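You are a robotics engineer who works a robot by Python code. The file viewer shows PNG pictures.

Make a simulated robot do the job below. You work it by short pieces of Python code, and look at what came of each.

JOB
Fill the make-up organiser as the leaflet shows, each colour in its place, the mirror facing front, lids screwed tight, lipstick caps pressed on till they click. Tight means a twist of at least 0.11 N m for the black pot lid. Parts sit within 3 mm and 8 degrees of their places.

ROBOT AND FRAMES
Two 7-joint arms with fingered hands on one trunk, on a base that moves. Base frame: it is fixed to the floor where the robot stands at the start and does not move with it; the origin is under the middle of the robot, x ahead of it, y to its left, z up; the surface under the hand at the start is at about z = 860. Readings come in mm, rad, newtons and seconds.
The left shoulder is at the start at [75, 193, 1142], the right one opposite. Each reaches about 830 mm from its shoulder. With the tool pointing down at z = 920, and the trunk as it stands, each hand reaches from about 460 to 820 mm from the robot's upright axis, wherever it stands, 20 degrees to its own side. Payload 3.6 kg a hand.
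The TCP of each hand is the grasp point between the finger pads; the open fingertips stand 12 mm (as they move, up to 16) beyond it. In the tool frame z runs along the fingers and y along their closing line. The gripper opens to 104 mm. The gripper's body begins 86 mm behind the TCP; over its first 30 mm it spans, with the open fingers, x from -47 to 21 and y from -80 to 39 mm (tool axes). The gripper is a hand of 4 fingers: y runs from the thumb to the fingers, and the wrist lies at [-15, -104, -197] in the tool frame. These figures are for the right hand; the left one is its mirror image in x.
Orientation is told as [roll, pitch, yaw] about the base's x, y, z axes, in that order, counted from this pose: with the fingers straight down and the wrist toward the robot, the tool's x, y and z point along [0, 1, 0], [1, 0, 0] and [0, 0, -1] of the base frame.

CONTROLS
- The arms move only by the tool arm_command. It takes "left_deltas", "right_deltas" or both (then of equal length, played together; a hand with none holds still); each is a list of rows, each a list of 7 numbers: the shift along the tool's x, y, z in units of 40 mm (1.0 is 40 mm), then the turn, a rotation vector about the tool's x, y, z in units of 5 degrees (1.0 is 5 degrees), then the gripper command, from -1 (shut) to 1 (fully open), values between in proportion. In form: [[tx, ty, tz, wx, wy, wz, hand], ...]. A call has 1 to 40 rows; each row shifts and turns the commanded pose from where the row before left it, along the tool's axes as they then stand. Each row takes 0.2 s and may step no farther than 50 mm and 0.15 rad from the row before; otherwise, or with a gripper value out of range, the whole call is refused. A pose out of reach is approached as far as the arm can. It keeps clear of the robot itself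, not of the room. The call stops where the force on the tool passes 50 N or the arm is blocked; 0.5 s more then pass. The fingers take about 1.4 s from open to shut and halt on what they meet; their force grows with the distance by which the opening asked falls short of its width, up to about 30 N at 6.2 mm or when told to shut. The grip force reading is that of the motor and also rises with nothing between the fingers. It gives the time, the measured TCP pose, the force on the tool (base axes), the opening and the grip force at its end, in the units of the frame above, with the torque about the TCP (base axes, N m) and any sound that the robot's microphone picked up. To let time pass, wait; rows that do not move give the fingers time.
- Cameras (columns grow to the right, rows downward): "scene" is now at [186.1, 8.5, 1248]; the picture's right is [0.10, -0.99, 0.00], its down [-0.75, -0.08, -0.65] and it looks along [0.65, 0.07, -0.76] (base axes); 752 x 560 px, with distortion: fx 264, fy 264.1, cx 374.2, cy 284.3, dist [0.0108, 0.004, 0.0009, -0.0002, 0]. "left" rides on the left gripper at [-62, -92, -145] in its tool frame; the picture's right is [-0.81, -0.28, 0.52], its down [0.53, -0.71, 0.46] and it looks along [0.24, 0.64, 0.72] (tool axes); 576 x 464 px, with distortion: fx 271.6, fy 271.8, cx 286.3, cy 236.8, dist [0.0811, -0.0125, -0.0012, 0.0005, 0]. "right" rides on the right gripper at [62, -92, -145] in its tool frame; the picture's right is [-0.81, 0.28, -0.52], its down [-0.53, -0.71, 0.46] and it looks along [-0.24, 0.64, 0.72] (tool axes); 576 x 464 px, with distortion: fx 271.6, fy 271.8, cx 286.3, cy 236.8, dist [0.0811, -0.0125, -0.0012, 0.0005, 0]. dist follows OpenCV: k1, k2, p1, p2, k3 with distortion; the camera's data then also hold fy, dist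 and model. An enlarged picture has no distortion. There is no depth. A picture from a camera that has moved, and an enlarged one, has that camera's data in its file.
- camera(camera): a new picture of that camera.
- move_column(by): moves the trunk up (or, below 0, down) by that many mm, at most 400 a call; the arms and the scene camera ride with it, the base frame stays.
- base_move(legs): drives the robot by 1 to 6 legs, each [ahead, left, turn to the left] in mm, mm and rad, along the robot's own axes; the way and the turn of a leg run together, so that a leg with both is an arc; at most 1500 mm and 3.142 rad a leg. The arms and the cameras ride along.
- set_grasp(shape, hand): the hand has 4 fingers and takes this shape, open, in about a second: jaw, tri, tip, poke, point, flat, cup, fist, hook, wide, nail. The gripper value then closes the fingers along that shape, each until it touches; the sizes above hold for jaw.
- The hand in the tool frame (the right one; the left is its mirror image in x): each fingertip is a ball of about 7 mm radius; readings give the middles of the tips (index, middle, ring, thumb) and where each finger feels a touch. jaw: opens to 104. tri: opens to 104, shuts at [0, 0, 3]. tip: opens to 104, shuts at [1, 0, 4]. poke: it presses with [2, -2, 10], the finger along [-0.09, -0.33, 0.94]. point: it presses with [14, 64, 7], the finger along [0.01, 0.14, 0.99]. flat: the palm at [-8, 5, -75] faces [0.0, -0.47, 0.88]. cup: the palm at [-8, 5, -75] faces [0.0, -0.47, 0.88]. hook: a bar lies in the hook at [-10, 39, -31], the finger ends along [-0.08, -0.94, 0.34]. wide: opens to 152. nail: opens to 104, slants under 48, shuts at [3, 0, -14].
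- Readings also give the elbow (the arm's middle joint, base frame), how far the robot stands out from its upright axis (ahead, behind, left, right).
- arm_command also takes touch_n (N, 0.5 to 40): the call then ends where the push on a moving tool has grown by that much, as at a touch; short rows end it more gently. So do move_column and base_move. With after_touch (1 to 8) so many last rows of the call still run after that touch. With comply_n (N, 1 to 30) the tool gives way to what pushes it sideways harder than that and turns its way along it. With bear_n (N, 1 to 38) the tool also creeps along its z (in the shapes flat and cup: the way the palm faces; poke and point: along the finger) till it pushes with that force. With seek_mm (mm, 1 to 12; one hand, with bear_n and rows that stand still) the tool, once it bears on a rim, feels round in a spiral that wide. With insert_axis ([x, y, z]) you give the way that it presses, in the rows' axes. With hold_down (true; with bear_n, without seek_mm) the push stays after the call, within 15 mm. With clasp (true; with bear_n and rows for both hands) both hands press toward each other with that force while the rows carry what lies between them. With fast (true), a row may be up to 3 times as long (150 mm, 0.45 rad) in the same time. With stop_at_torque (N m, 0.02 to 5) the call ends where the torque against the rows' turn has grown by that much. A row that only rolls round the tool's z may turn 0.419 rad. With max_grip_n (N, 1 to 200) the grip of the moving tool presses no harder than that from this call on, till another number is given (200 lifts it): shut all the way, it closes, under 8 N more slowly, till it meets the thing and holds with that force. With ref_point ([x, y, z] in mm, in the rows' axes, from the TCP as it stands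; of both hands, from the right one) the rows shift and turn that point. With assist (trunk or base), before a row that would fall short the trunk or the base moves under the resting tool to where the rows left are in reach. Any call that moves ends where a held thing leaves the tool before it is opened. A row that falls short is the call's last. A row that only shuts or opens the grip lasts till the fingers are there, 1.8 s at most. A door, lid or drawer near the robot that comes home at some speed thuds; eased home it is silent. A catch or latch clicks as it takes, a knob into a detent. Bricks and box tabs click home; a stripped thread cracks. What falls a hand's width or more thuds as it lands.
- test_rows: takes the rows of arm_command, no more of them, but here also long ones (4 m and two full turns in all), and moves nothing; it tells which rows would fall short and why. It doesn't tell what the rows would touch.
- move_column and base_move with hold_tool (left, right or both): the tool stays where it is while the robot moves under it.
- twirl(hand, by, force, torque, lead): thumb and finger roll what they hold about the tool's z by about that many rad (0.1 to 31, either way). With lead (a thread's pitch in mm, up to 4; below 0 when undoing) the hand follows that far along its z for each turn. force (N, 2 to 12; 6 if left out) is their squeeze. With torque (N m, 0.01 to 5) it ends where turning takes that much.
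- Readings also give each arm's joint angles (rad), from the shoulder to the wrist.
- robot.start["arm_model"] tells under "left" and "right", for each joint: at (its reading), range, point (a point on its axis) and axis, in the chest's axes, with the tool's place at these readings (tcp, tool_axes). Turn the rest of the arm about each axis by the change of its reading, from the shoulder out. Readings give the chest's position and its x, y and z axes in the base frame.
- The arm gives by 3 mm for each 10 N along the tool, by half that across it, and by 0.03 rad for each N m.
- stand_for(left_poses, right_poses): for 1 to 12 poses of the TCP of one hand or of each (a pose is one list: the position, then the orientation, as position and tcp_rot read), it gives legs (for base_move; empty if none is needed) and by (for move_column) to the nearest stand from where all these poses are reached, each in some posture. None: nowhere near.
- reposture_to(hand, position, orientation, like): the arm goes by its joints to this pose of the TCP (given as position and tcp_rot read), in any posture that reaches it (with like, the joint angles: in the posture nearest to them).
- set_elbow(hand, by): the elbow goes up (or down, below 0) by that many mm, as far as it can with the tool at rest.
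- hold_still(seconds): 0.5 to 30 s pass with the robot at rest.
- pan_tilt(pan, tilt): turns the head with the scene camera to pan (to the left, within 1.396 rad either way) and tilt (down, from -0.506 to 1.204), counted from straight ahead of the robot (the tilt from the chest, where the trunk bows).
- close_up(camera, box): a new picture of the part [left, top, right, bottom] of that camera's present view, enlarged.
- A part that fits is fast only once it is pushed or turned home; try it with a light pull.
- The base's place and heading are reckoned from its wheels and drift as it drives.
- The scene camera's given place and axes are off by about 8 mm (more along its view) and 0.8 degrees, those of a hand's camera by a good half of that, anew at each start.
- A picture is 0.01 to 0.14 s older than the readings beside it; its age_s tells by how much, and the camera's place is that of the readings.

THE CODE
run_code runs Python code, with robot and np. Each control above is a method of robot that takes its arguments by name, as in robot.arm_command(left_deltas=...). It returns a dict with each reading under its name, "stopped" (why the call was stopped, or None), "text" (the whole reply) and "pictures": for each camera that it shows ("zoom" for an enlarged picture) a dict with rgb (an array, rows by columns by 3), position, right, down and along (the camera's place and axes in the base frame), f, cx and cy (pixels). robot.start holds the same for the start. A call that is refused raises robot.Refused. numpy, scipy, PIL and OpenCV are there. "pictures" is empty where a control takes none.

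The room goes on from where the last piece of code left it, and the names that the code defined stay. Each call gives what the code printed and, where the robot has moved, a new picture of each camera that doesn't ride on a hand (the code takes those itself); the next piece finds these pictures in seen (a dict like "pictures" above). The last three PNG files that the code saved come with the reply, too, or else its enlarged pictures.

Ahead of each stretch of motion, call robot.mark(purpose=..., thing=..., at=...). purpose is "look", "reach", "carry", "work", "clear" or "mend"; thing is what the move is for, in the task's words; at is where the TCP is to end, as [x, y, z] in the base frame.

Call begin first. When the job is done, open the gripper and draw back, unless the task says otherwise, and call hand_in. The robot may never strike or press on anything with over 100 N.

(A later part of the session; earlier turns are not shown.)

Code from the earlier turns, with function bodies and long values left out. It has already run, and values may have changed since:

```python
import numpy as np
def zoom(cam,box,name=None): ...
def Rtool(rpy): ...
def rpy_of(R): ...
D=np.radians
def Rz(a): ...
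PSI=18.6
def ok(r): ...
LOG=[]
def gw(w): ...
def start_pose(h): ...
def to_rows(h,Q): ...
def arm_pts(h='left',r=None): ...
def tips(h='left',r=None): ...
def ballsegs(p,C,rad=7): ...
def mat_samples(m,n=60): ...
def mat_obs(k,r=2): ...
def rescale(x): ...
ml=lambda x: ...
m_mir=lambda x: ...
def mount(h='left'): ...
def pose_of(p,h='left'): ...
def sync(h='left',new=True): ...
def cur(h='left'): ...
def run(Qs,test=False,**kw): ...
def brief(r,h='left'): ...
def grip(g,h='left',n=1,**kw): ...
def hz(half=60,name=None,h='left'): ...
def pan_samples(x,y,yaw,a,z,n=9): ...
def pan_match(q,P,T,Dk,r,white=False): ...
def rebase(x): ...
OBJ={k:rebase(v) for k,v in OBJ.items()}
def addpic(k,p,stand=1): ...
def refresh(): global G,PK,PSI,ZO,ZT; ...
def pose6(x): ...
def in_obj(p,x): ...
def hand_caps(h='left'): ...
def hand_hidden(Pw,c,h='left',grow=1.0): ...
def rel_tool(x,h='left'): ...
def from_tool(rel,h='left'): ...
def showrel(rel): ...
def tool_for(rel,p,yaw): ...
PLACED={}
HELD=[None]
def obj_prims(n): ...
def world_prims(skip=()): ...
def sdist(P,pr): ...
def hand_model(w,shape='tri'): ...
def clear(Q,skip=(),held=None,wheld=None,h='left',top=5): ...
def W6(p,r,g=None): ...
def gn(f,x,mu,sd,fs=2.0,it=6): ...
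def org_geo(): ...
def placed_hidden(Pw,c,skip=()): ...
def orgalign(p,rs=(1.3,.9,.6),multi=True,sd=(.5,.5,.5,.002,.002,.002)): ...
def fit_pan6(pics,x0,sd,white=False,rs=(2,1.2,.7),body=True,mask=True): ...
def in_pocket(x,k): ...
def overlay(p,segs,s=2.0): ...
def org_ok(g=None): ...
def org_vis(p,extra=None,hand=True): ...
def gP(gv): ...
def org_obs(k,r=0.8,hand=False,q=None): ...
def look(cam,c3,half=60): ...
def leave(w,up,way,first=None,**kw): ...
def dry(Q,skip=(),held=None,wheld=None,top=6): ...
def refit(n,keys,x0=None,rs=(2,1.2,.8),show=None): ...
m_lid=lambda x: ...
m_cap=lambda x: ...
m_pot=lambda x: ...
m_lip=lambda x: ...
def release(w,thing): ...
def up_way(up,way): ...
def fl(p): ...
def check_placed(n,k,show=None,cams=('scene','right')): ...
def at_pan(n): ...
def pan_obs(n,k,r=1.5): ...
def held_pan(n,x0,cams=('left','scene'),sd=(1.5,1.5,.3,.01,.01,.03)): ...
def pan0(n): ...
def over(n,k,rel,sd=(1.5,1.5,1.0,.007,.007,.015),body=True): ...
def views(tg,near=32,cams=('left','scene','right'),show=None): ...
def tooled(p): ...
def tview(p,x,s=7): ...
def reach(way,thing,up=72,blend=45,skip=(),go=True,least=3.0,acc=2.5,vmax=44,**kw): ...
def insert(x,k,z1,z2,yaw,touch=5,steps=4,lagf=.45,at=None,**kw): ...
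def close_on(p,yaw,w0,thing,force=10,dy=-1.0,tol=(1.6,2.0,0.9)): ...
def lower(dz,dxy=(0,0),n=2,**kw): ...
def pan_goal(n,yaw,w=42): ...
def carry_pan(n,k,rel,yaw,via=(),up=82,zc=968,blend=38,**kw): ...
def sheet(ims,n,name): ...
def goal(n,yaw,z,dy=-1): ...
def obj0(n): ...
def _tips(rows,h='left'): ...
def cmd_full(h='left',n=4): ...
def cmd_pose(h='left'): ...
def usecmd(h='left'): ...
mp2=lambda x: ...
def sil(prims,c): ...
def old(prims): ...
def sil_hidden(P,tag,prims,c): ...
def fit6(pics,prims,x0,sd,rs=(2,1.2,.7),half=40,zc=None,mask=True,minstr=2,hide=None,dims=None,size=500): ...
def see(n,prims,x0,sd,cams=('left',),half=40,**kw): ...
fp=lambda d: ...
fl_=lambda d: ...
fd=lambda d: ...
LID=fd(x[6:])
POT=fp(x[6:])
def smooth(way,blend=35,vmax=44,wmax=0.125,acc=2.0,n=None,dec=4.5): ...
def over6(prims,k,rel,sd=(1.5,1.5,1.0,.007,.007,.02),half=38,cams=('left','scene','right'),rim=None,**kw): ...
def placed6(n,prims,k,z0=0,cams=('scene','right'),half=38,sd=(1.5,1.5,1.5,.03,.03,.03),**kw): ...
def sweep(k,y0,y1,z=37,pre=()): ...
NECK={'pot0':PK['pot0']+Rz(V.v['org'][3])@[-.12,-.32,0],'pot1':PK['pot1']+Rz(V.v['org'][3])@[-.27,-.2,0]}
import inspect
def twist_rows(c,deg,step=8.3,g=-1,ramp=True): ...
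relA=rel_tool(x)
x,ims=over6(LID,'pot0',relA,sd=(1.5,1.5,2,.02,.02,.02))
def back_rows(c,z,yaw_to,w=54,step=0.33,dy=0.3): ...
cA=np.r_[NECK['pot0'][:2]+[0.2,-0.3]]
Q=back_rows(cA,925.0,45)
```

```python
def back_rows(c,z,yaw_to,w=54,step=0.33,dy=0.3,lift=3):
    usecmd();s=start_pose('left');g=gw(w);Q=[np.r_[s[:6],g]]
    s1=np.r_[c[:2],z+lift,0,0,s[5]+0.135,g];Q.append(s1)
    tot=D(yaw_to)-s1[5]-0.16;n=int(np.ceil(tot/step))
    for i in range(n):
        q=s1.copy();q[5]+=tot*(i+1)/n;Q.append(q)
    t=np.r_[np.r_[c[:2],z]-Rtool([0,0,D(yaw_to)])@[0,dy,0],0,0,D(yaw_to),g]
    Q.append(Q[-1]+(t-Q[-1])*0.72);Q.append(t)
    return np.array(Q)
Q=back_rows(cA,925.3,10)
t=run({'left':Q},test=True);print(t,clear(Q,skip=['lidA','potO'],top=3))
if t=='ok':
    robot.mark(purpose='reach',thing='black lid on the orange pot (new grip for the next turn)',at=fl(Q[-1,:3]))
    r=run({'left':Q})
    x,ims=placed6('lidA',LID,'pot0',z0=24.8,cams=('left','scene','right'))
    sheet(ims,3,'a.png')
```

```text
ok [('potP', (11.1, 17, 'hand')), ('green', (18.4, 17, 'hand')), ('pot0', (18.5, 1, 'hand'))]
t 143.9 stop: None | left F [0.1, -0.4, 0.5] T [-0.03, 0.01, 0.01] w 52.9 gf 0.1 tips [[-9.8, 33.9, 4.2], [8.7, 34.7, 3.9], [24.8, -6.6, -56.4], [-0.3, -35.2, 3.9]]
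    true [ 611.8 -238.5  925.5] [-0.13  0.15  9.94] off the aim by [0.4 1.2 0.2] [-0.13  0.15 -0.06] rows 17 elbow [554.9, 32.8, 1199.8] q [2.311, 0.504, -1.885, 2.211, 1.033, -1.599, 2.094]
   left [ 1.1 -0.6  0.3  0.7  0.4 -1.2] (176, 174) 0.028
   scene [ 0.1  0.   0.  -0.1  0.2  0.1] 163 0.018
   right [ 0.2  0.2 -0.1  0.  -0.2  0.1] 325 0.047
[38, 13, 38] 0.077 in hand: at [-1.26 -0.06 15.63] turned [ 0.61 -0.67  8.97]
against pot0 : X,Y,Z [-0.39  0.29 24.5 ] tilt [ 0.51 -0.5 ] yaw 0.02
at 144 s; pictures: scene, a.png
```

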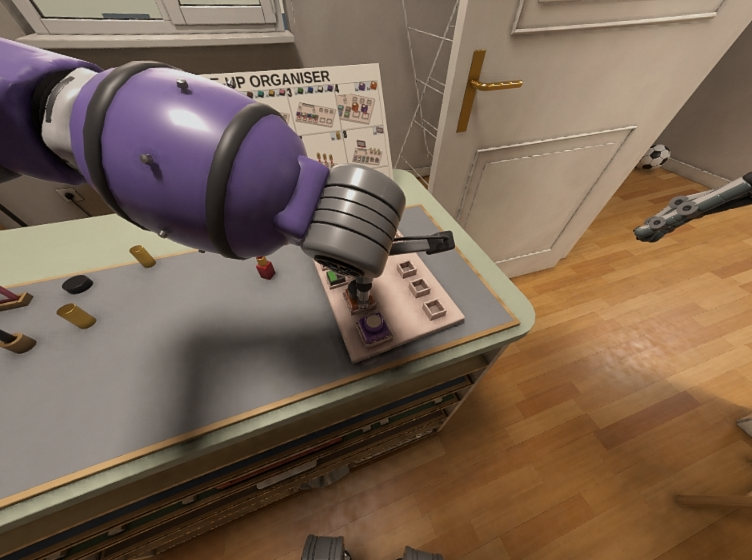

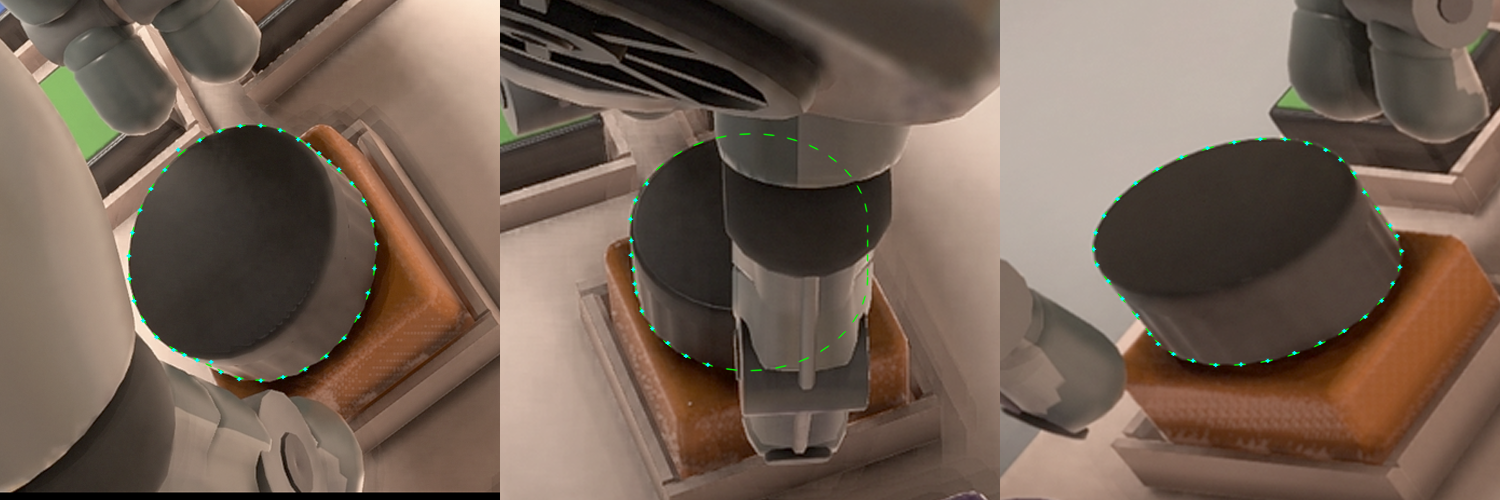

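```python
pA=from_tool(rel_tool(x))[:3];print(pA,cur())
r=close_on([pA[0],pA[1],925.0],10,54,'black lid on the orange pot',force=10,dy=0.2,tol=(0.7,1.2,1.2))
HELD[:]=['lidA']
x,ims=over6(LID,'pot0',rel_tool(np.r_[pA,0,0,D(PSI)]),sd=(1.5,1.5,1,.02,.02,.02));relA=rel_tool(x)
Q=twist_rows(x,-225,step=7.0);print(len(Q),run({'left':Q},test=True))
```

```text
[ 611.929 -239.805  909.861] (array([ 611.804, -238.509,  925.485]), array([-0.002,  0.003,  0.174]))
t 145.8 stop: None | left F [0.8, -0.1, 0.7] T [-0.01, -0.01, 0.04] w 28.9 gf 10.1 tips [[-8.6, 20.6, 3.6], [9.9, 21.7, 4.2], [25.9, -7.8, -60.1], [0.4, -23.7, 3.4]]
    {'left_touch': [[-6.1, 16.2, 4.2], [7.4, 16.0, 3.8], None, [0.2, -18.7, 3.2]]}
    true [ 611.3 -240.9  923.9] [-0.08  0.02  9.86] off the aim by [-0.4 -1.1 -1.1] [-0.08  0.02 -0.14] rows 2 elbow [558.5, 31.0, 1200.4] q [2.307, 0.497, -1.885, 2.213, 1.03, -1.602, 2.1]
   left [-0.   0.1  0.3  0.  -1.1 -0.8] (175, 175) 0.026
   scene [ 0.1  0.   0.1 -0.1  0.1  0.1] 152 0.02
   right [ 0.1  0.1 -0.1 -0.  -0.3  0.1] 334 0.053
[18, 12, 20] 0.087 in hand: at [ 1.26  0.1  14.08] turned [ 0.49 -0.62  9.02]
against pot0 : X,Y,Z [ 0.26 -0.05 24.5 ] tilt [ 0.42 -0.58] yaw -0.0
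34 ok
at 146 s; pictures: scene, 1941_zoom.png, 1943_zoom.png, 1945_zoom.png
```

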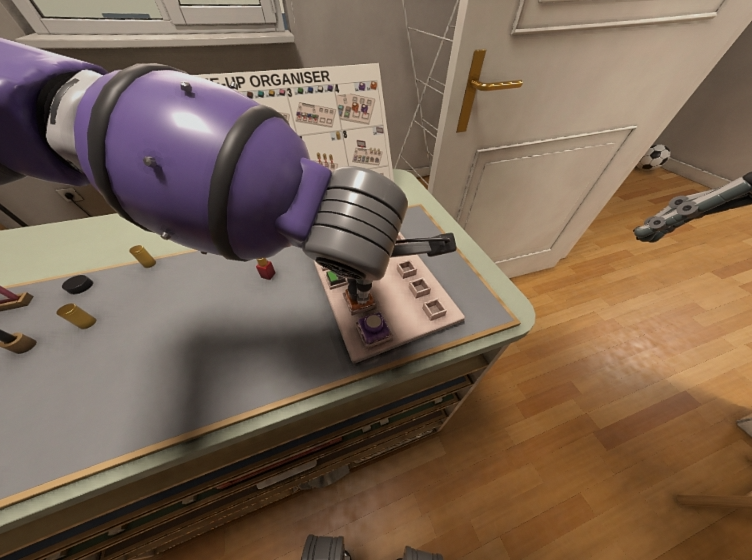

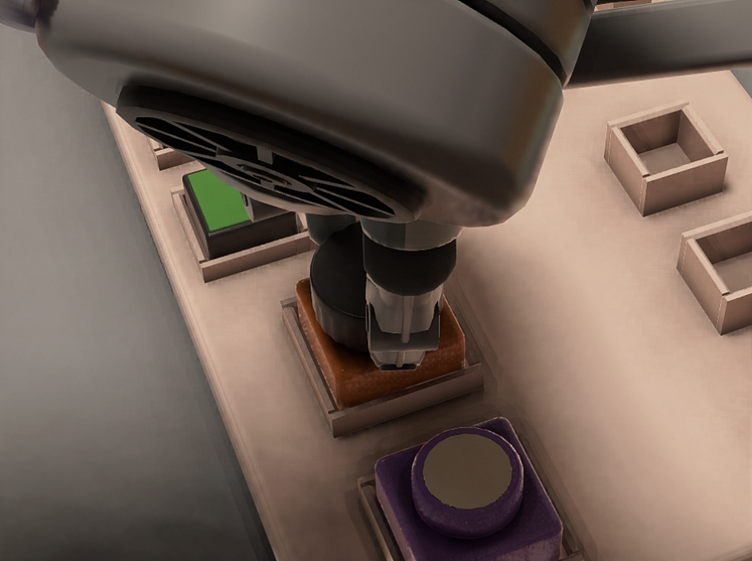

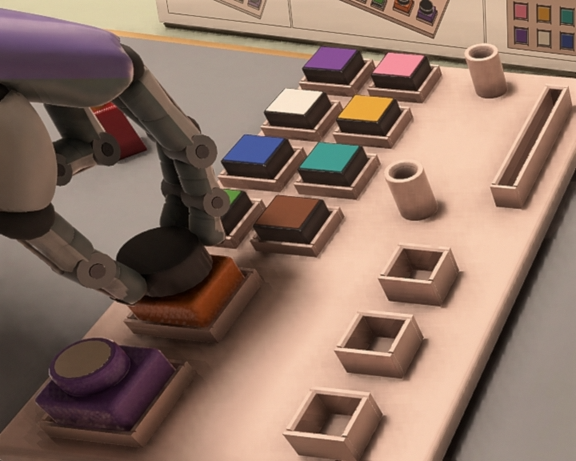

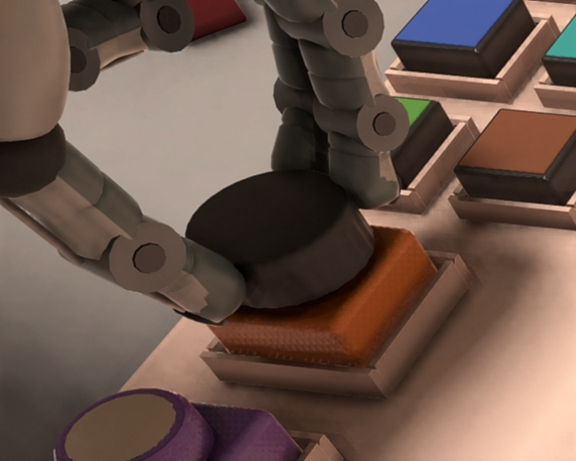

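```python
robot.mark(purpose='work',thing='black lid on the orange pot',at=fl(Q[-1,:3]))
r=run({'left':Q},bear_n=4,comply_n=2,stop_at_torque=0.12)
print(r['text'][:500])
x,ims=over6(LID,'pot0',relA,sd=(1.5,1.5,2,.02,.02,.02))
sheet(ims,3,'a.png')
```

```text
t 152.9 stop: None | left F [0.1, 0.2, 5.0] T [-0.02, -0.01, 0.02] w 29.1 gf 9.7 tips [[-8.6, 20.6, 3.6], [9.9, 21.7, 4.2], [25.2, -4.2, -66.0], [-1.2, -23.8, 2.4]]
    {'left_touch': [[-7.0, 16.8, 3.3], [6.5, 16.0, 3.1], None, [0.2, -17.6, 2.2]]}
    true [ 610.5 -239.4  919.4] [   0.1    -0.1  -214.67] off the aim by [-1.5 -0.6 -4.5] [ 0.18 -0.12  0.47] rows 34 elbow [568.3, -51.4, 1132.4] q [2.056, 0.248, -1.618, 1.311, 1.962, -2.021, -2.426]
t: 152.9
left_position: [611.8, -239.9, 919.4]
left_tcp_rot: [0.002, -0.003, 2.54]
left_wrist_force: [0.1, 0.2, 5.0]
left_torque: [-0.02, -0.01, 0.02]
left_grip_width: 29.1
left_grasp_force: 9.7
left_shape: tri
left_fingertips: [[-8.6, 20.6, 3.6], [9.9, 21.7, 4.2], [25.2, -4.2, -66.0], [-1.2, -23.8, 2.4]]
left_touch: [[-7.0, 16.8, 3.3], [6.5, 16.0, 3.1], -, [0.2, -17.6, 2.2]]
left_joint angles: [2.056, 0.248, -1.618, 1.311, 1.962, -2.021, -2.426]
left_elbow: [568.3, -51.4, 1132.4]
right_position
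   left [ 0.2 -0.4 -0.2 -1.2 -1.1 -1.8] (31, 27) 0.082
   scene [ 0.1  0.1 -0.1 -0.  -0.   0.2] 183 0.021
   right [ 0.2  0.2 -0.1  0.1 -0.2  0.1] 317 0.043
[8, 0, 6] 0.221 in hand: at [ 1.56  0.88 12.96] turned [ 0.53 -0.38  9.02]
against pot0 : X,Y,Z [ 2.6  -0.36 21.11] tilt [ 0.61 -0.5 ] yaw -44.53
at 153 s; pictures: scene, a.png
```

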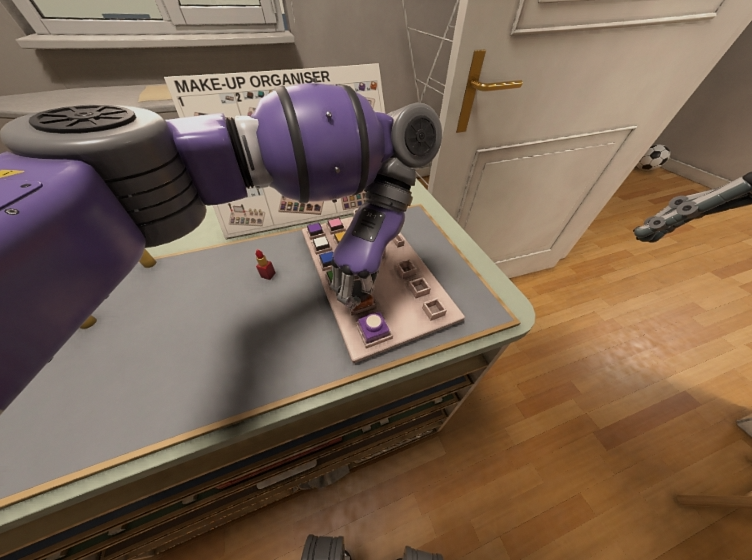

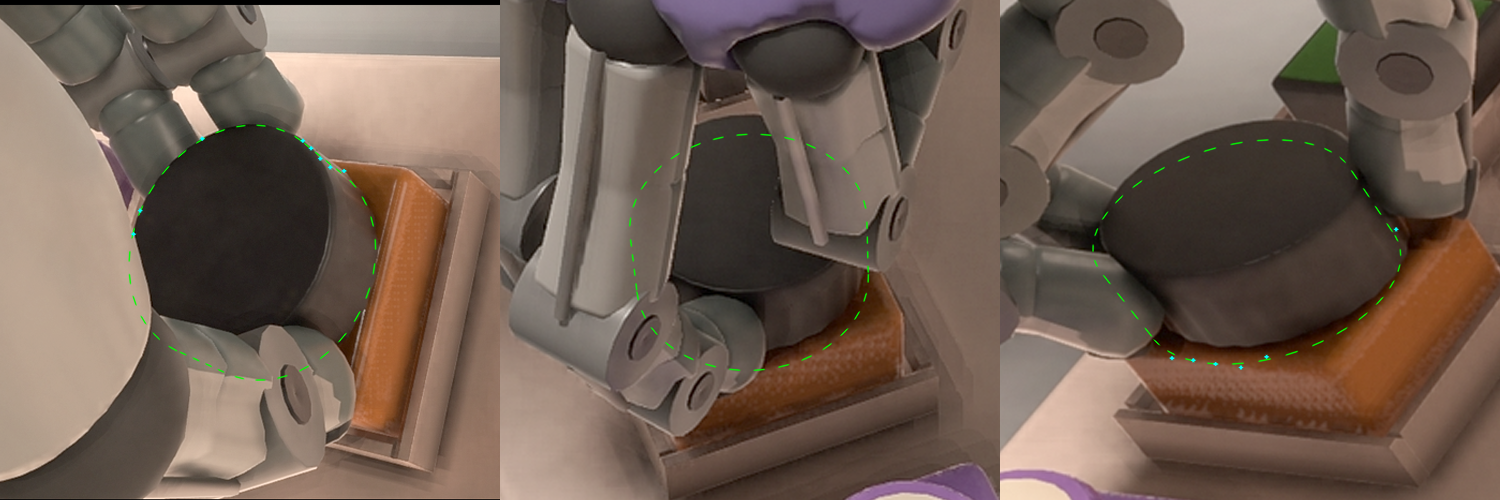

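```python
for z0 in (22.5,24):
    x,ims=placed6('lidA',LID,'pot0',z0=z0,cams=('left','scene','right'))
sheet(ims,3,'a.png')
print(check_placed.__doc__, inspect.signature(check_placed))
```

```text
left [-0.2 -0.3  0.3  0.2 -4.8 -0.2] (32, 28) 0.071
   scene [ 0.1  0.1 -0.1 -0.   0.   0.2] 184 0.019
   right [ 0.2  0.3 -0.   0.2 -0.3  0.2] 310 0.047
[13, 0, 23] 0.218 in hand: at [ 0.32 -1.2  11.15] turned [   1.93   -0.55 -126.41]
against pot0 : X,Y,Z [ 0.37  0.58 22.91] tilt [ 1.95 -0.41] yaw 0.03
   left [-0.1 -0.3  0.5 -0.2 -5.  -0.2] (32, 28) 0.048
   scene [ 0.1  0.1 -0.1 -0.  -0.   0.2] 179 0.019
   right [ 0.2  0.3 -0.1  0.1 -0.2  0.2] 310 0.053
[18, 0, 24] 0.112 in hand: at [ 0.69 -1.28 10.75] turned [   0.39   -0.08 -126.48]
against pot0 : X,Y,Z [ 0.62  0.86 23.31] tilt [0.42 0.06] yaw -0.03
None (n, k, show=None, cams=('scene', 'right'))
at 153 s; pictures: a.png
```

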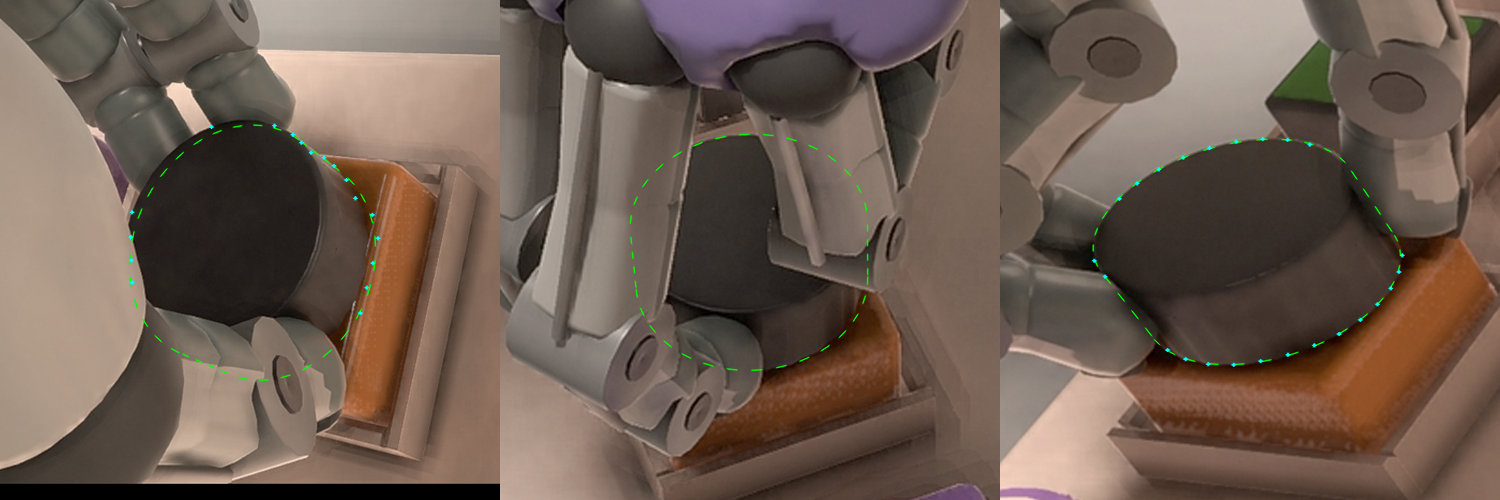

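```python
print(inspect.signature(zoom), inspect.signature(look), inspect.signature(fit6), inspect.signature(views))
print(POT,LID)
xp,ims=placed6('potO',POT[:1],'pot0',z0=0,cams=('scene','right'),sd=(1.5,1.5,1,.02,.02,.06))
sheet(ims,2,'a.png')
for l in LOG[-6:]: print({k:l[k] for k in l if k in('t','left_torque','left_wrist_force','sound')} if isinstance(l,dict) else l)
```

```text
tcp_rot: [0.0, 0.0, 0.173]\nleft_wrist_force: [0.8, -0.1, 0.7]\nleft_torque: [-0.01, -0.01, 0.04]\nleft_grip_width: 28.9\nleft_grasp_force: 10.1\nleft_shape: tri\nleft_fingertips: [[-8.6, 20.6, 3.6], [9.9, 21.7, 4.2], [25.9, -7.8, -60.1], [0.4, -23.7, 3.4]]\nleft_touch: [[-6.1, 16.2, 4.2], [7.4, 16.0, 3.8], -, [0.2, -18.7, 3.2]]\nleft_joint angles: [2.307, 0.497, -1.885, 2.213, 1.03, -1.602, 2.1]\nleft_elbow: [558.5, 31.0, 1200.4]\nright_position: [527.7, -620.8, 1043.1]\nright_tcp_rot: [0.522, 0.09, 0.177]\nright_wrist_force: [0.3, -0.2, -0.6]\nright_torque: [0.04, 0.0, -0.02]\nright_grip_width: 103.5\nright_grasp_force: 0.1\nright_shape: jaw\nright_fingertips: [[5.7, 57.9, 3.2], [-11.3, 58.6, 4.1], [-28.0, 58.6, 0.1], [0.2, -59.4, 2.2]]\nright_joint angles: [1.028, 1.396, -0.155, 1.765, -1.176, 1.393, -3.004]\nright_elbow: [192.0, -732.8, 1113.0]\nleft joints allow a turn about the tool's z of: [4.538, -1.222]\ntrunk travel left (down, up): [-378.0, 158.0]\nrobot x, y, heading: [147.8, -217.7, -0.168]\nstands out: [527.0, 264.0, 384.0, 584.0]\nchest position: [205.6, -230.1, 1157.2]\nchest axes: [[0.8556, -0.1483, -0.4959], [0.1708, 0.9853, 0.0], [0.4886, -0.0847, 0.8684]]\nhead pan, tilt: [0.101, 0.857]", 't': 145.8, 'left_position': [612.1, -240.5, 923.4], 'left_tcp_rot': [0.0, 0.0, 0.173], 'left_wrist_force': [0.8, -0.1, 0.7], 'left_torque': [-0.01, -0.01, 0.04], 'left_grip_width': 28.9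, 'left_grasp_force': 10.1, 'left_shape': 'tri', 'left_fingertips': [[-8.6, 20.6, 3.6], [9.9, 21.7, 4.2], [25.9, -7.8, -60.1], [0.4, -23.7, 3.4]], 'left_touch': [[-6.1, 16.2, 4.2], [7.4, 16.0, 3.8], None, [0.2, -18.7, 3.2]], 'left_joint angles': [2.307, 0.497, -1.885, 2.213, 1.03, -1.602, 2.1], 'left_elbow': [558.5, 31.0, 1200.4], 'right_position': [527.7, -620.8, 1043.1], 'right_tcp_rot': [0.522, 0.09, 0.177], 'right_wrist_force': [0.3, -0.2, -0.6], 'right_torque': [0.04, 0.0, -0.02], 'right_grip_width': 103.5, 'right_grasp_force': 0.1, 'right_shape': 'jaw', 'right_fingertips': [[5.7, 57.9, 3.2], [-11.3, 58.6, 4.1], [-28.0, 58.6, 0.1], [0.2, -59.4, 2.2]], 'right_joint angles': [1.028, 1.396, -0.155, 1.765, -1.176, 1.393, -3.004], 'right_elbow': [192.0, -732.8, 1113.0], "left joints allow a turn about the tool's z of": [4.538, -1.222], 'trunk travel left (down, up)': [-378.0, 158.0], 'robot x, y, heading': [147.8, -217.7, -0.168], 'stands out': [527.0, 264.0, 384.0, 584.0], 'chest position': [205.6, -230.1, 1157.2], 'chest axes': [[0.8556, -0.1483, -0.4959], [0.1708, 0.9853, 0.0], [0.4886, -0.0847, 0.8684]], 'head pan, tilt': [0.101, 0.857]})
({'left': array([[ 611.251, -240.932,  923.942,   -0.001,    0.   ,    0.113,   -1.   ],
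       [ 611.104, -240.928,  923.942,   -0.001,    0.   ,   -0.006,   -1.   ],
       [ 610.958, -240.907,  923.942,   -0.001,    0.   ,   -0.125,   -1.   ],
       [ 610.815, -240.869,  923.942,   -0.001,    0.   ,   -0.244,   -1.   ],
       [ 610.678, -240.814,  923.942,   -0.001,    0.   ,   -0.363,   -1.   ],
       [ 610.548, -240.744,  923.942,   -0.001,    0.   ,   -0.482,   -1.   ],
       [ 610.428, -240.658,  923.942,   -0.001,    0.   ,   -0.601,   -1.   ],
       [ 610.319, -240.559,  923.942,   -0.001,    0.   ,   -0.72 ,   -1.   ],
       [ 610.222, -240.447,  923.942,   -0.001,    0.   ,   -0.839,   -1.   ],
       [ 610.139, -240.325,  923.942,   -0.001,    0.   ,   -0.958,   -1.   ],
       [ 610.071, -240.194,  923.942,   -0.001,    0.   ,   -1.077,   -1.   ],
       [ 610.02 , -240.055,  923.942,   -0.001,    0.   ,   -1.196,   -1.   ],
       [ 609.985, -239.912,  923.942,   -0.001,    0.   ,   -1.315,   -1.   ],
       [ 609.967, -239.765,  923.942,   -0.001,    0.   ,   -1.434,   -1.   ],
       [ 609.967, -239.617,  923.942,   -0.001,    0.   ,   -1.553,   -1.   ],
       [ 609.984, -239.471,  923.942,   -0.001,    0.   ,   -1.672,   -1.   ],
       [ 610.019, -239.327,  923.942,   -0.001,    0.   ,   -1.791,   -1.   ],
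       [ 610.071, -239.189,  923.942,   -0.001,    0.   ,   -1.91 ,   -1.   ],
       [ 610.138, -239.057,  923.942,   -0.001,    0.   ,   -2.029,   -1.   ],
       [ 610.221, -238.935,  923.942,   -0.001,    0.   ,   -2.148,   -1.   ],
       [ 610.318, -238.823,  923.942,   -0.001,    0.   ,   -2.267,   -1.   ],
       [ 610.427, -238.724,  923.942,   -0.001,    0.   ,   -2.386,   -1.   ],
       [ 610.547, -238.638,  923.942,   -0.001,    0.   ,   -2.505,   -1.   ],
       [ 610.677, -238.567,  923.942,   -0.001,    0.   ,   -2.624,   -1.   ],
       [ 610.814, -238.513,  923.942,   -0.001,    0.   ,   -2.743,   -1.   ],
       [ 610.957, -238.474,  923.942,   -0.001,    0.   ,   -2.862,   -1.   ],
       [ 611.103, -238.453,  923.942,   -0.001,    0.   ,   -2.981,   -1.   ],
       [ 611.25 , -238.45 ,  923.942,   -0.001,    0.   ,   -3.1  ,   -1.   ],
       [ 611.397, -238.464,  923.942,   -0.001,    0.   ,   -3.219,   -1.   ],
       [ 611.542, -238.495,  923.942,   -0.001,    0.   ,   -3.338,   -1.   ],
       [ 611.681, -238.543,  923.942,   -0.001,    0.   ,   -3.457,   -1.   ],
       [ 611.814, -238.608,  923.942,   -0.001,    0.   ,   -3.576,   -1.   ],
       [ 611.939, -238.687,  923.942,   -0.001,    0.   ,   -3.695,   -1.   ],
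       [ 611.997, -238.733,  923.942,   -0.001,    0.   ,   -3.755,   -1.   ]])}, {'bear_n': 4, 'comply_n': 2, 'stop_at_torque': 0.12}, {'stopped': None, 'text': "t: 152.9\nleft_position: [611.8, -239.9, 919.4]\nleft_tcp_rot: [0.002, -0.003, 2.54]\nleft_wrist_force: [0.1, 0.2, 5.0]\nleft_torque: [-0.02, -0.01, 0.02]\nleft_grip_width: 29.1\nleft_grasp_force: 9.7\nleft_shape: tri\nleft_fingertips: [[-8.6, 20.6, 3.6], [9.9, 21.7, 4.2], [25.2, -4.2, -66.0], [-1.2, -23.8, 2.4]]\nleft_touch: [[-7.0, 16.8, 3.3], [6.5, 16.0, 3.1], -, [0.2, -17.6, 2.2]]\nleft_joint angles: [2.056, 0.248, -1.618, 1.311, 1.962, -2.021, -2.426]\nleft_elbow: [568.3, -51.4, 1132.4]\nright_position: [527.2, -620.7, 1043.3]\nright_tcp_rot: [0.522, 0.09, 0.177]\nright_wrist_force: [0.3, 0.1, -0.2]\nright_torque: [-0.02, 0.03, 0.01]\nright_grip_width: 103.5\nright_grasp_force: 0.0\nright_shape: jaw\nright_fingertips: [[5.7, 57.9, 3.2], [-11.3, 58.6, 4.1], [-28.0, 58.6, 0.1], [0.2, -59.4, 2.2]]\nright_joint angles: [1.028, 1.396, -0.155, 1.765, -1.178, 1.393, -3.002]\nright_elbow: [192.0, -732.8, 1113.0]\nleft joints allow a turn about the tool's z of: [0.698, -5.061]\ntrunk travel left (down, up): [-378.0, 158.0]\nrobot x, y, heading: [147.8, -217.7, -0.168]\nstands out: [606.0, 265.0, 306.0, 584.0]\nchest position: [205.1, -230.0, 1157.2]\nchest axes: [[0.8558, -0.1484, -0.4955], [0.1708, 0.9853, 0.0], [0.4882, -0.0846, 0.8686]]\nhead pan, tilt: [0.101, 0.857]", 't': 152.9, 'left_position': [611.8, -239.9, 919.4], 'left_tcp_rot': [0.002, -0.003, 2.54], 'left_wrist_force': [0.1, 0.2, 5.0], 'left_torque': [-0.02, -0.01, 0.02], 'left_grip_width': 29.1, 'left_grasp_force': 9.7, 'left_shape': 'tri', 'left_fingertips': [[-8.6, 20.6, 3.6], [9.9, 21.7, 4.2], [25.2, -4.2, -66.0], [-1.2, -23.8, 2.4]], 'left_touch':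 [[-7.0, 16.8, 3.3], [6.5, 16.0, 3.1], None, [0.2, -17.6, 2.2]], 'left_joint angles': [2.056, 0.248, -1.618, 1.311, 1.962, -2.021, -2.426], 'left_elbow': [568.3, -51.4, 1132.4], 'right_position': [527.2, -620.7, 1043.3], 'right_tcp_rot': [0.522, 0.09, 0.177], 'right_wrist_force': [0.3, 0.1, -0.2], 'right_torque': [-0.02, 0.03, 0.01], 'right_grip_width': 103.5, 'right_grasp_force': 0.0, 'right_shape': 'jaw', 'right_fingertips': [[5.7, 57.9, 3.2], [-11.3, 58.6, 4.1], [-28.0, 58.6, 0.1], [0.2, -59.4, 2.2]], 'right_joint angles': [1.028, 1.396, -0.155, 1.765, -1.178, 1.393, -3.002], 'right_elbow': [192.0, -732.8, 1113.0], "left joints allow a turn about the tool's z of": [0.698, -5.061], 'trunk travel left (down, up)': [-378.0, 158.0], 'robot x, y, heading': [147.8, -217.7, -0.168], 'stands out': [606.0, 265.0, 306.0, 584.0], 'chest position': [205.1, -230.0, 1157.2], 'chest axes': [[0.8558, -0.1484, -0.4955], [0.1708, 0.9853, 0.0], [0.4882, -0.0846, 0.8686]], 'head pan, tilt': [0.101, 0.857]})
at 153 s; pictures: a.png
```

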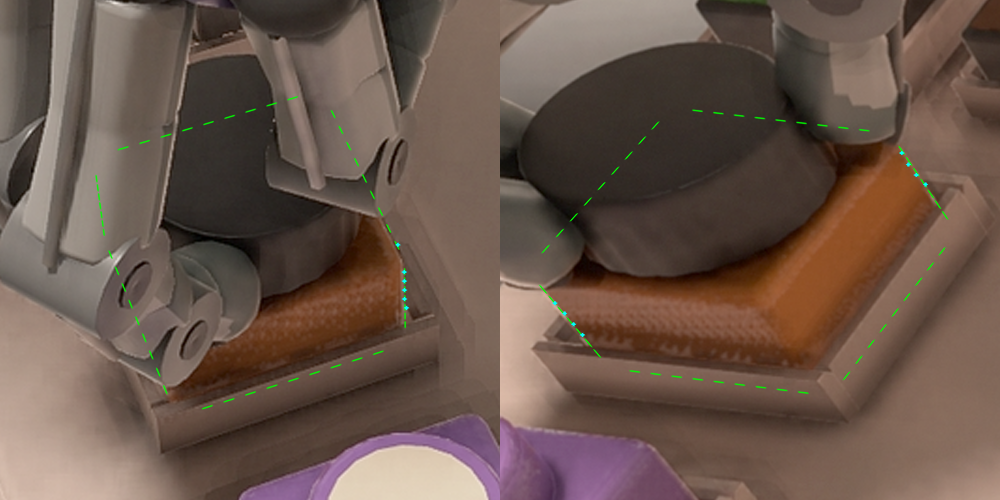

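```python
r=robot.hold_still(seconds=0.5);print({k:r[k] for k in r if k.startswith('left') and ('force' in k or 'torque' in k or 'position' in k or 'touch' in k)})
print([k for k in r if 'mean' in k])
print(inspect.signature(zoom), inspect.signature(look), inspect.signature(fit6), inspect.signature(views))
print(POT,LID)
print(xp)
```

```text
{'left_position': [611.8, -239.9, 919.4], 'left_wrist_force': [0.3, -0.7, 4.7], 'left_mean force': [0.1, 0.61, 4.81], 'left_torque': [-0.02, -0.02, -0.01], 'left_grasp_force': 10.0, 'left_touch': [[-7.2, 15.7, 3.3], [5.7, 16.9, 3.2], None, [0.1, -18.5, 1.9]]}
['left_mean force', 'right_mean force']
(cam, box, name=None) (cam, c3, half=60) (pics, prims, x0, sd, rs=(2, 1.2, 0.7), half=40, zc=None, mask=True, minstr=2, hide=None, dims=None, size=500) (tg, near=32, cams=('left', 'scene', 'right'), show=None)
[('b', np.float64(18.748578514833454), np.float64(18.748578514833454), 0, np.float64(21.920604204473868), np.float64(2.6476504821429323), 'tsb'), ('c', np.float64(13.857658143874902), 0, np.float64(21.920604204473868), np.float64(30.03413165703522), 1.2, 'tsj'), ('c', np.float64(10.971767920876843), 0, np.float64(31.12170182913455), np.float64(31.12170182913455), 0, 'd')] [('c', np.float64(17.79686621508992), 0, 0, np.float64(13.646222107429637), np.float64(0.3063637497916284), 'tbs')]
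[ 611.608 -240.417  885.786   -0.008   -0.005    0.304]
at 153 s; pictures: scene
```

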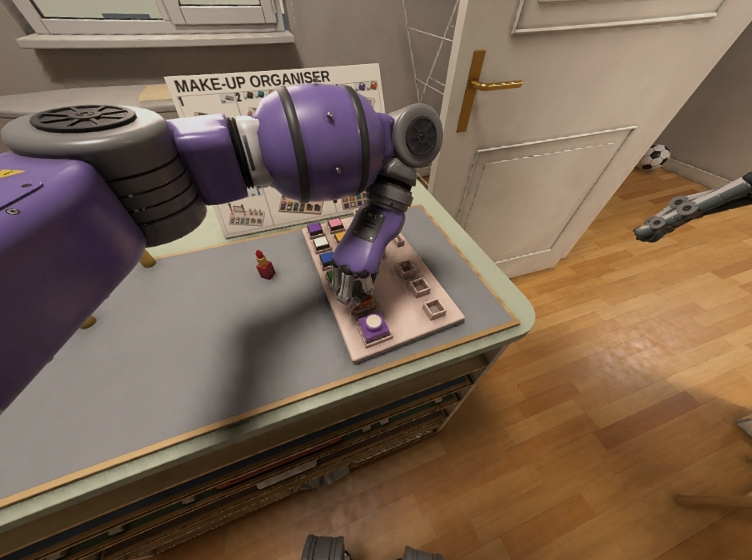

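```python
usecmd();Q=twist_rows(NECK['pot0']+[0,-0.3,0],-34,step=3.5,ramp=False);Q=np.vstack([start_pose('left'),Q]);print(len(Q),run({'left':Q},test=True))
robot.mark(purpose='work',thing='black lid on the orange pot',at=fl(Q[-1,:3]))
r=run({'left':Q},max_grip_n=20,stop_at_torque=0.16)
print(r['text'][:300])
r=robot.hold_still(seconds=0.5);print({k:r[k] for k in r if k.startswith('left') and ('force' in k or 'torque' in k or 'position' in k or 'touch' in k)})
```

```text
11 ok
t 156.1 stop: None | left F [-0.4, 0.6, 0.0] T [0.02, 0.0, 0.03] w 27.1 gf 20.0 tips [[-8.7, 19.0, 4.5], [8.8, 19.8, 3.1], [25.2, -4.2, -66.0], [-1.4, -22.9, 4.0]]
    {'left_touch': [[-7.0, 14.5, 2.7], [6.8, 15.6, 1.6], None, [-0.6, -17.9, 2.0]]}
    true [ 611.9 -238.2  917.6] [  -0.33   -0.13 -249.02] off the aim by [-0.2  1.8 -0.7] [-0.02 -0.05 -0.01] rows 11 elbow [564.9, -71.0, 1188.0] q [2.246, 0.173, -1.89, 1.473, 1.895, -1.932, -2.915]
t: 156.1
left_position: [612.2, -239.0, 919.1]
left_tcp_rot: [-0.008, -0.001, 1.938]
left_wrist_force: [-0.4, 0.6, 0.0]
left_torque: [0.02, 0.0, 0.03]
left_grip_width: 27.1
left_grasp_force: 20.0
left_shape: tri
left_fingertips: [[-8.7, 19.0, 4.5], [8.8, 19.8, 3.1], [25.2, -4.2, -66.0], [-1.4, -22.9
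{'left_position': [612.3, -239.0, 919.2], 'left_wrist_force': [-0.6, 0.0, -0.5], 'left_mean force': [-0.15, 0.2, -0.25], 'left_torque': [-0.02, -0.01, 0.01], 'left_grasp_force': 20.1, 'left_touch': [[-7.7, 15.3, 3.0], [6.4, 16.0, 1.6], None, [0.5, -18.1, 2.1]]}
at 157 s; pictures: scene
```

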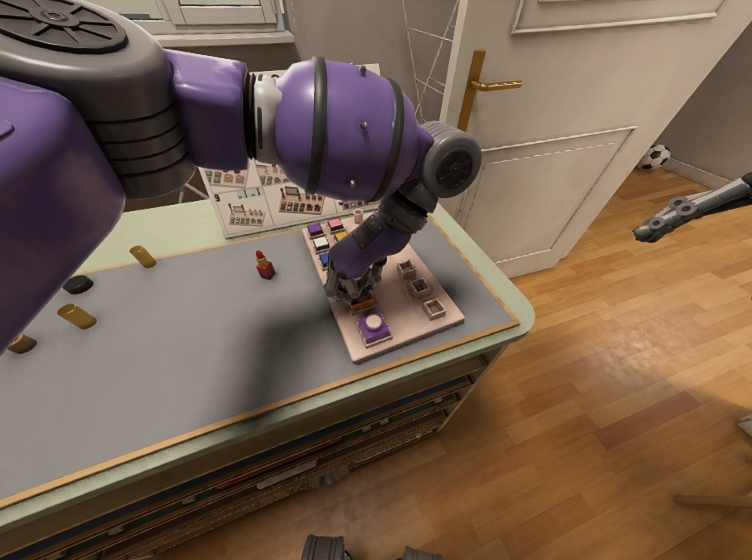

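```python
Q=back_rows(cA,923.8,-40,lift=3.5)
t=run({'left':Q},test=True);print(t,clear(Q,skip=['lidA'],top=3))
if t=='ok':
    robot.mark(purpose='reach',thing='black lid on the orange pot (new grip for the next turn)',at=fl(Q[-1,:3]))
    r=run({'left':Q})
    x,ims=placed6('lidA',LID,'pot0',z0=23.2,cams=('left','scene','right'))
    sheet(ims,3,'a.png')
```

```text
ok [('potO', (-7.5, 1, 'hand')), ('potP', (10.7, 6, 'hand')), ('pot0', (13.6, 1, 'hand'))]
t 161.4 stop: None | left F [-0.2, 0.1, -0.2] T [0.02, 0.02, -0.01] w 53.0 gf 0.0 tips [[-9.0, 33.7, 4.5], [9.7, 33.7, 4.4], [24.9, -7.0, -55.0], [0.1, -34.9, 3.0]]
    true [ 610.8 -239.5  924.4] [  0.04  -0.01 -39.89] off the aim by [-0.6 -0.1  0.6] [ 0.04 -0.01  0.11] rows 15 elbow [519.2, 107.4, 1229.9] q [2.489, 0.744, -2.114, 2.26, 0.97, -0.869, 1.258]
   left [ 0.5 -0.  -0.1 -0.8  1.2 -0.5] (117, 117) 0.02
   scene [ 0.1  0.   0.1 -0.   0.1  0. ] 238 0.02
   right [ 0.1  0.  -0.1  0.1 -0.2  0.1] 338 0.048
[38, 36, 37] 0.074 in hand: at [ 0.39  0.46 16.69] turned [ 0.45 -0.5  58.76]
against pot0 : X,Y,Z [-0.01 -0.16 22.31] tilt [ 0.45 -0.54] yaw -0.02
at 161 s; pictures: scene, a.png
```

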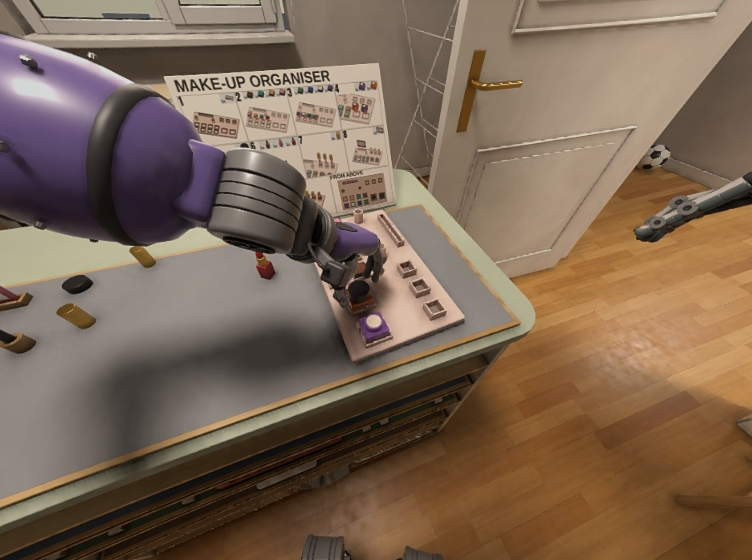

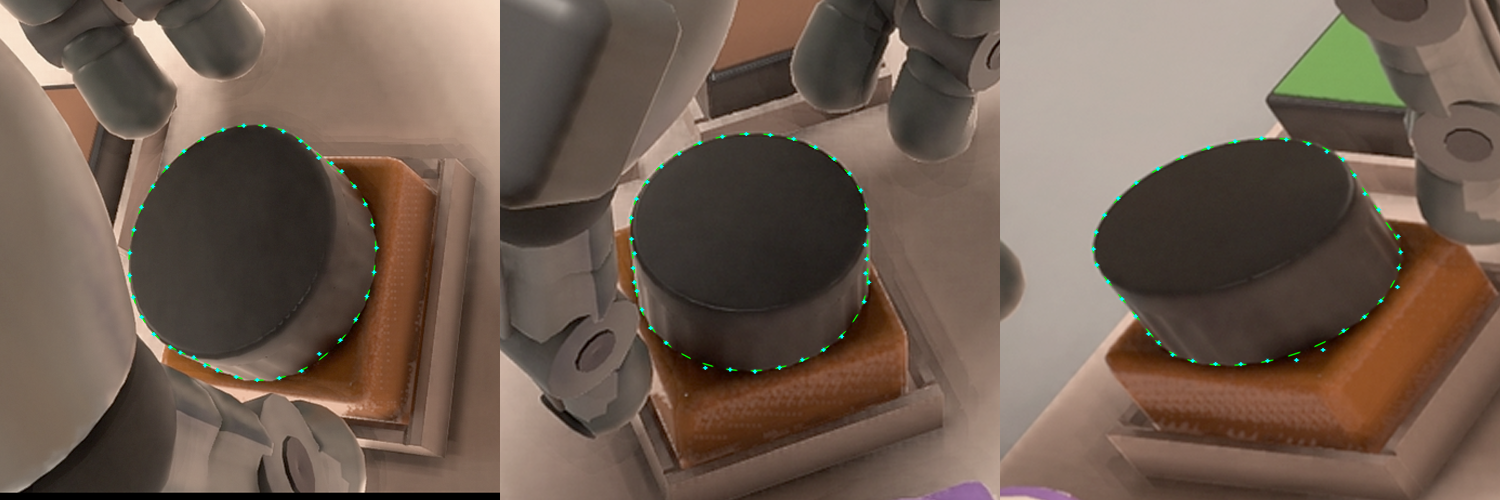

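```python
pA=x[:3].copy()
r=close_on([pA[0],pA[1],922.3],-40,54,'black lid on the orange pot',force=18,dy=0.2,tol=(0.7,1.2,0.8))
usecmd();Q=twist_rows(pA,-130,step=4.0,ramp=False);t=run({'left':Q},test=True);print(len(Q),t)
if t=='ok':
    robot.mark(purpose='work',thing='black lid on the orange pot',at=fl(Q[-1,:3]))
    r=run({'left':Q},bear_n=3,stop_at_torque=0.15)
    print(r['text'][:420])
```

```text
t 163.1 stop: None | left F [-0.5, 0.6, 0.2] T [0.01, -0.03, -0.03] w 30.2 gf 12.9 tips [[-8.6, 21.6, 4.1], [9.1, 22.1, 2.9], [24.7, -7.4, -56.8], [-0.6, -22.9, 3.0]]
    {'left_touch': [[-7.4, 16.1, 4.6], [6.8, 17.5, 3.4], None, [-0.3, -18.6, 3.0]]}
    true [ 611.1 -239.8  921.1] [  0.1    0.18 -39.96] off the aim by [-0.1 -0.4 -1.2] [0.1  0.18 0.04] rows 2 elbow [518.6, 107.0, 1226.2] q [2.484, 0.742, -2.115, 2.257, 0.965, -0.866, 1.257]
33 ok
t 165.5 stop: stopped in row 6 (left hand): the torque grew by the amount asked; the commanded pose is now the measured one | left F [0.0, -0.9, 1.2] T [0.01, -0.01, 0.14] w 27.6 gf 18.1 tips [[-8.6, 21.6, 4.1], [8.6, 20.3, 3.6], [25.2, -3.9, -65.8], [-2.0, -21.9, 2.7]]
    {'left_touch': [[-8.5, 16.8, 4.7], [6.4, 15.6, 4.4], None, [-2.1, -18.0, 2.8]], 'stopped in row 6 (left hand)': 'the torque grew by the amount asked; the commanded pose is now the measured one'}
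    true [ 612.7 -239.   922.8] [  0.03  -0.27 -61.15] off the aim by [1.5 1.  1. ] [  0.06  -0.28 108.97] rows 33 elbow [510.9, 118.4, 1232.1] q [2.532, 0.78, -2.197, 2.161, 1.264, -0.572, 0.648]
t: 165.5
left_position: [612.1, -239.1, 923.1]
left_tcp_rot: [0.001, -0.005, -1.068]
left_wrist_force: [0.0, -0.9, 1.2]
left_torque: [0.01, -0.01, 0.14]
left_grip_width: 27.6
left_grasp_force: 18.1
left_shape: tri
left_fingertips: [[-8.6, 21.6, 4.1], [8.6, 20.3, 3.6], [25.2, -3.9, -65.8], [-2.0, -21.9, 2.7]]
left_touch: [[-8.5, 16.8, 4.7], [6.4, 15.6, 4.4], -, [-2.1, -18.0, 2.8]]
left_joint angles: [2.532, 0.78, -2.1
at 165 s; pictures: scene
```

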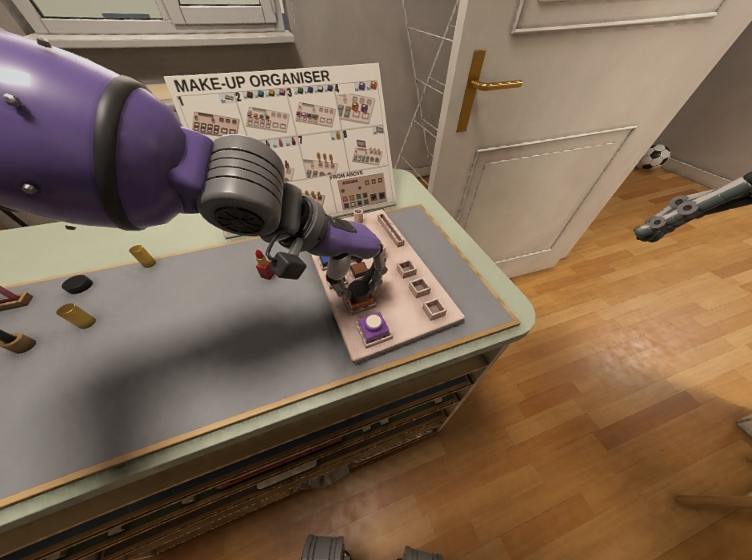

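```python
def torq(n=8):
    T=[]
    for i in range(n):
        q=robot.camera(camera='left')
        if 'left_torque' not in q: q=robot.hold_still(seconds=0.5)
        T.append(q['left_torque'])
    T=np.array(T);print('t',q.get('t'),'torque z',T[:,2],'mean',T.mean(0).round(3));return T
q=robot.camera(camera='left');print([k for k in q if k!='pictures'][:8])
T=torq(4)
xp,ims=placed6('potO',POT[:1],'pot0',z0=0,cams=('scene','right'),sd=(1.5,1.5,1,.02,.02,.06))
sheet(ims,2,'a.png')
```

```text
['stopped', 'text', 'taken']
t 167.5 torque z [0.14 0.16 0.18 0.19] mean [-0.02  -0.01   0.168]
   scene [ 0.  -0.   0.  -0.1 -0.   0. ] 247 0.017
   right [ 0.1  0.  -0.   0.1 -0.2  0.1] 358 0.046
[10, 13] 0.123 in hand: at [-1.5  -0.61 37.98] turned [ 0.71  0.64 80.68]
against pot0 : X,Y,Z [ 0.15 -0.36 -0.56] tilt [0.45 0.58] yaw 0.65
at 168 s; pictures: scene, a.png
```

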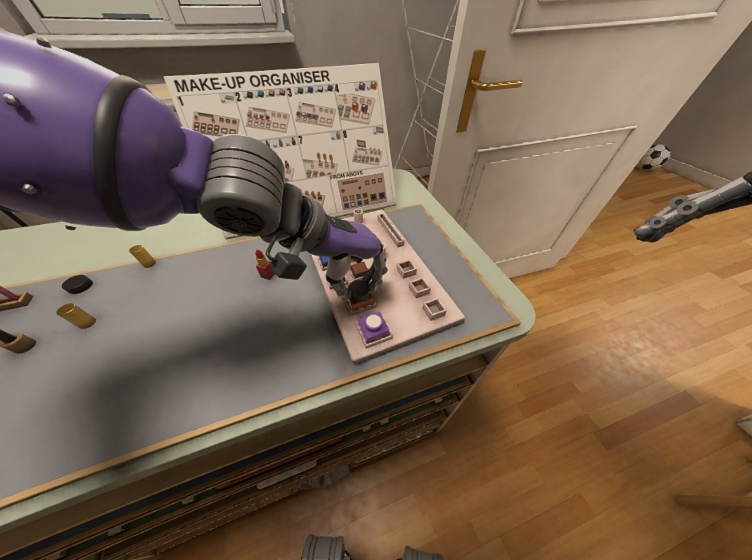

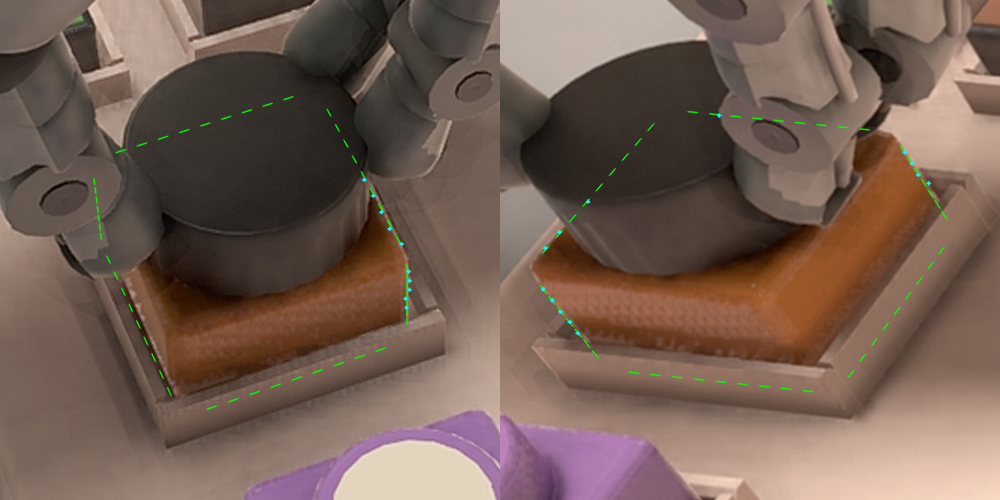

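```python
r=release(54,'black lid on the orange pot')
HELD[:]=[None];PLACED['lidA']=[NECK['pot0'][0],NECK['pot0'][1],D(PSI),ZO+22.2]
print(OBJ['lidB'],[k for k in OBJ])
p,yw=goal('lidB',20,15.2,dy=0.2);print(p,yw)
r=reach([(640,-20,990,-20),(p[0],p[1],975,15),(p[0],p[1],p[2],yw)],'second black lid',up=60,blend=50,skip=['lidB','lidA'],acc=2)
if r: 
    x,ims=see('lidB',LID,obj0('lidB'),(3,3,.5,.005,.005,.01));sheet(ims,len(ims),'a.png')
```

```text
t 169.1 stop: None | left F [-0.7, -0.7, -0.2] T [-0.01, 0.02, 0.03] w 54.0 gf 0.1 tips [[-8.6, 34.7, 3.8], [9.0, 34.2, 4.2], [26.0, -7.4, -56.3], [-0.2, -35.5, 3.1]]
    {'left_mean force': [-0.27, -0.21, 0.34], 'right_mean force': [0.12, 0.15, -0.01]}
    true [ 611.6 -239.   922.1] [  0.04  -0.15 -61.28] off the aim by [-1.1  0.  -0.7] [ 0.01  0.11 -0.13] rows 1 elbow [505.3, 116.4, 1233.0] q [2.534, 0.778, -2.197, 2.161, 1.269, -0.571, 0.641]
[np.float64(691.4904442845274), np.float64(274.18153189508587)] ['lidA', 'capA', 'potP', 'lipR', 'lidB', 'capB', 'capC', 'potO', 'lipP', 'lipB', 'mirror', 'brushK', 'brushT']
[691.303 274.113 884.615] 20
19 rows ok [('mat', (4.7, 19, 'hand')), ('potO', (12.5, 1, 'hand')), ('pot0', (21.5, 1, 'hand')), ('brushK', (24.7, 19, 'hand')), ('plate', (28.3, 1, 'hand')), ('brown', (31.7, 1, 'hand')), ('pan03', (34.3, 1, 'hand')), ('mirror', (37.9, 18, 'hand'))]
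t 173.1 stop: None | left F [-0.3, 0.2, 0.6] T [-0.04, 0.02, -0.01] w 54.4 gf 0.0 tips [[-8.6, 34.7, 3.8], [9.0, 34.2, 4.2], [24.9, -6.9, -54.9], [-0.2, -35.5, 3.1]]
    true [692.3 275.2 885.8] [ 0.21  0.21 19.61] off the aim by [1.  1.1 1.2] [ 0.21  0.21 -0.39] rows 19 elbow [303.6, 265.4, 1129.7] q [2.47, 1.686, -2.107, 1.642, 1.136, -0.869, 0.651]
lidB at [693.1 273.7 869.5] [ 0.  -0.  19.6] [38] 0.093 in hand: at [-1.71  0.29 16.29] turned [-0.18 -0.25  0.  ]
at 173 s; pictures: scene, a.png
```

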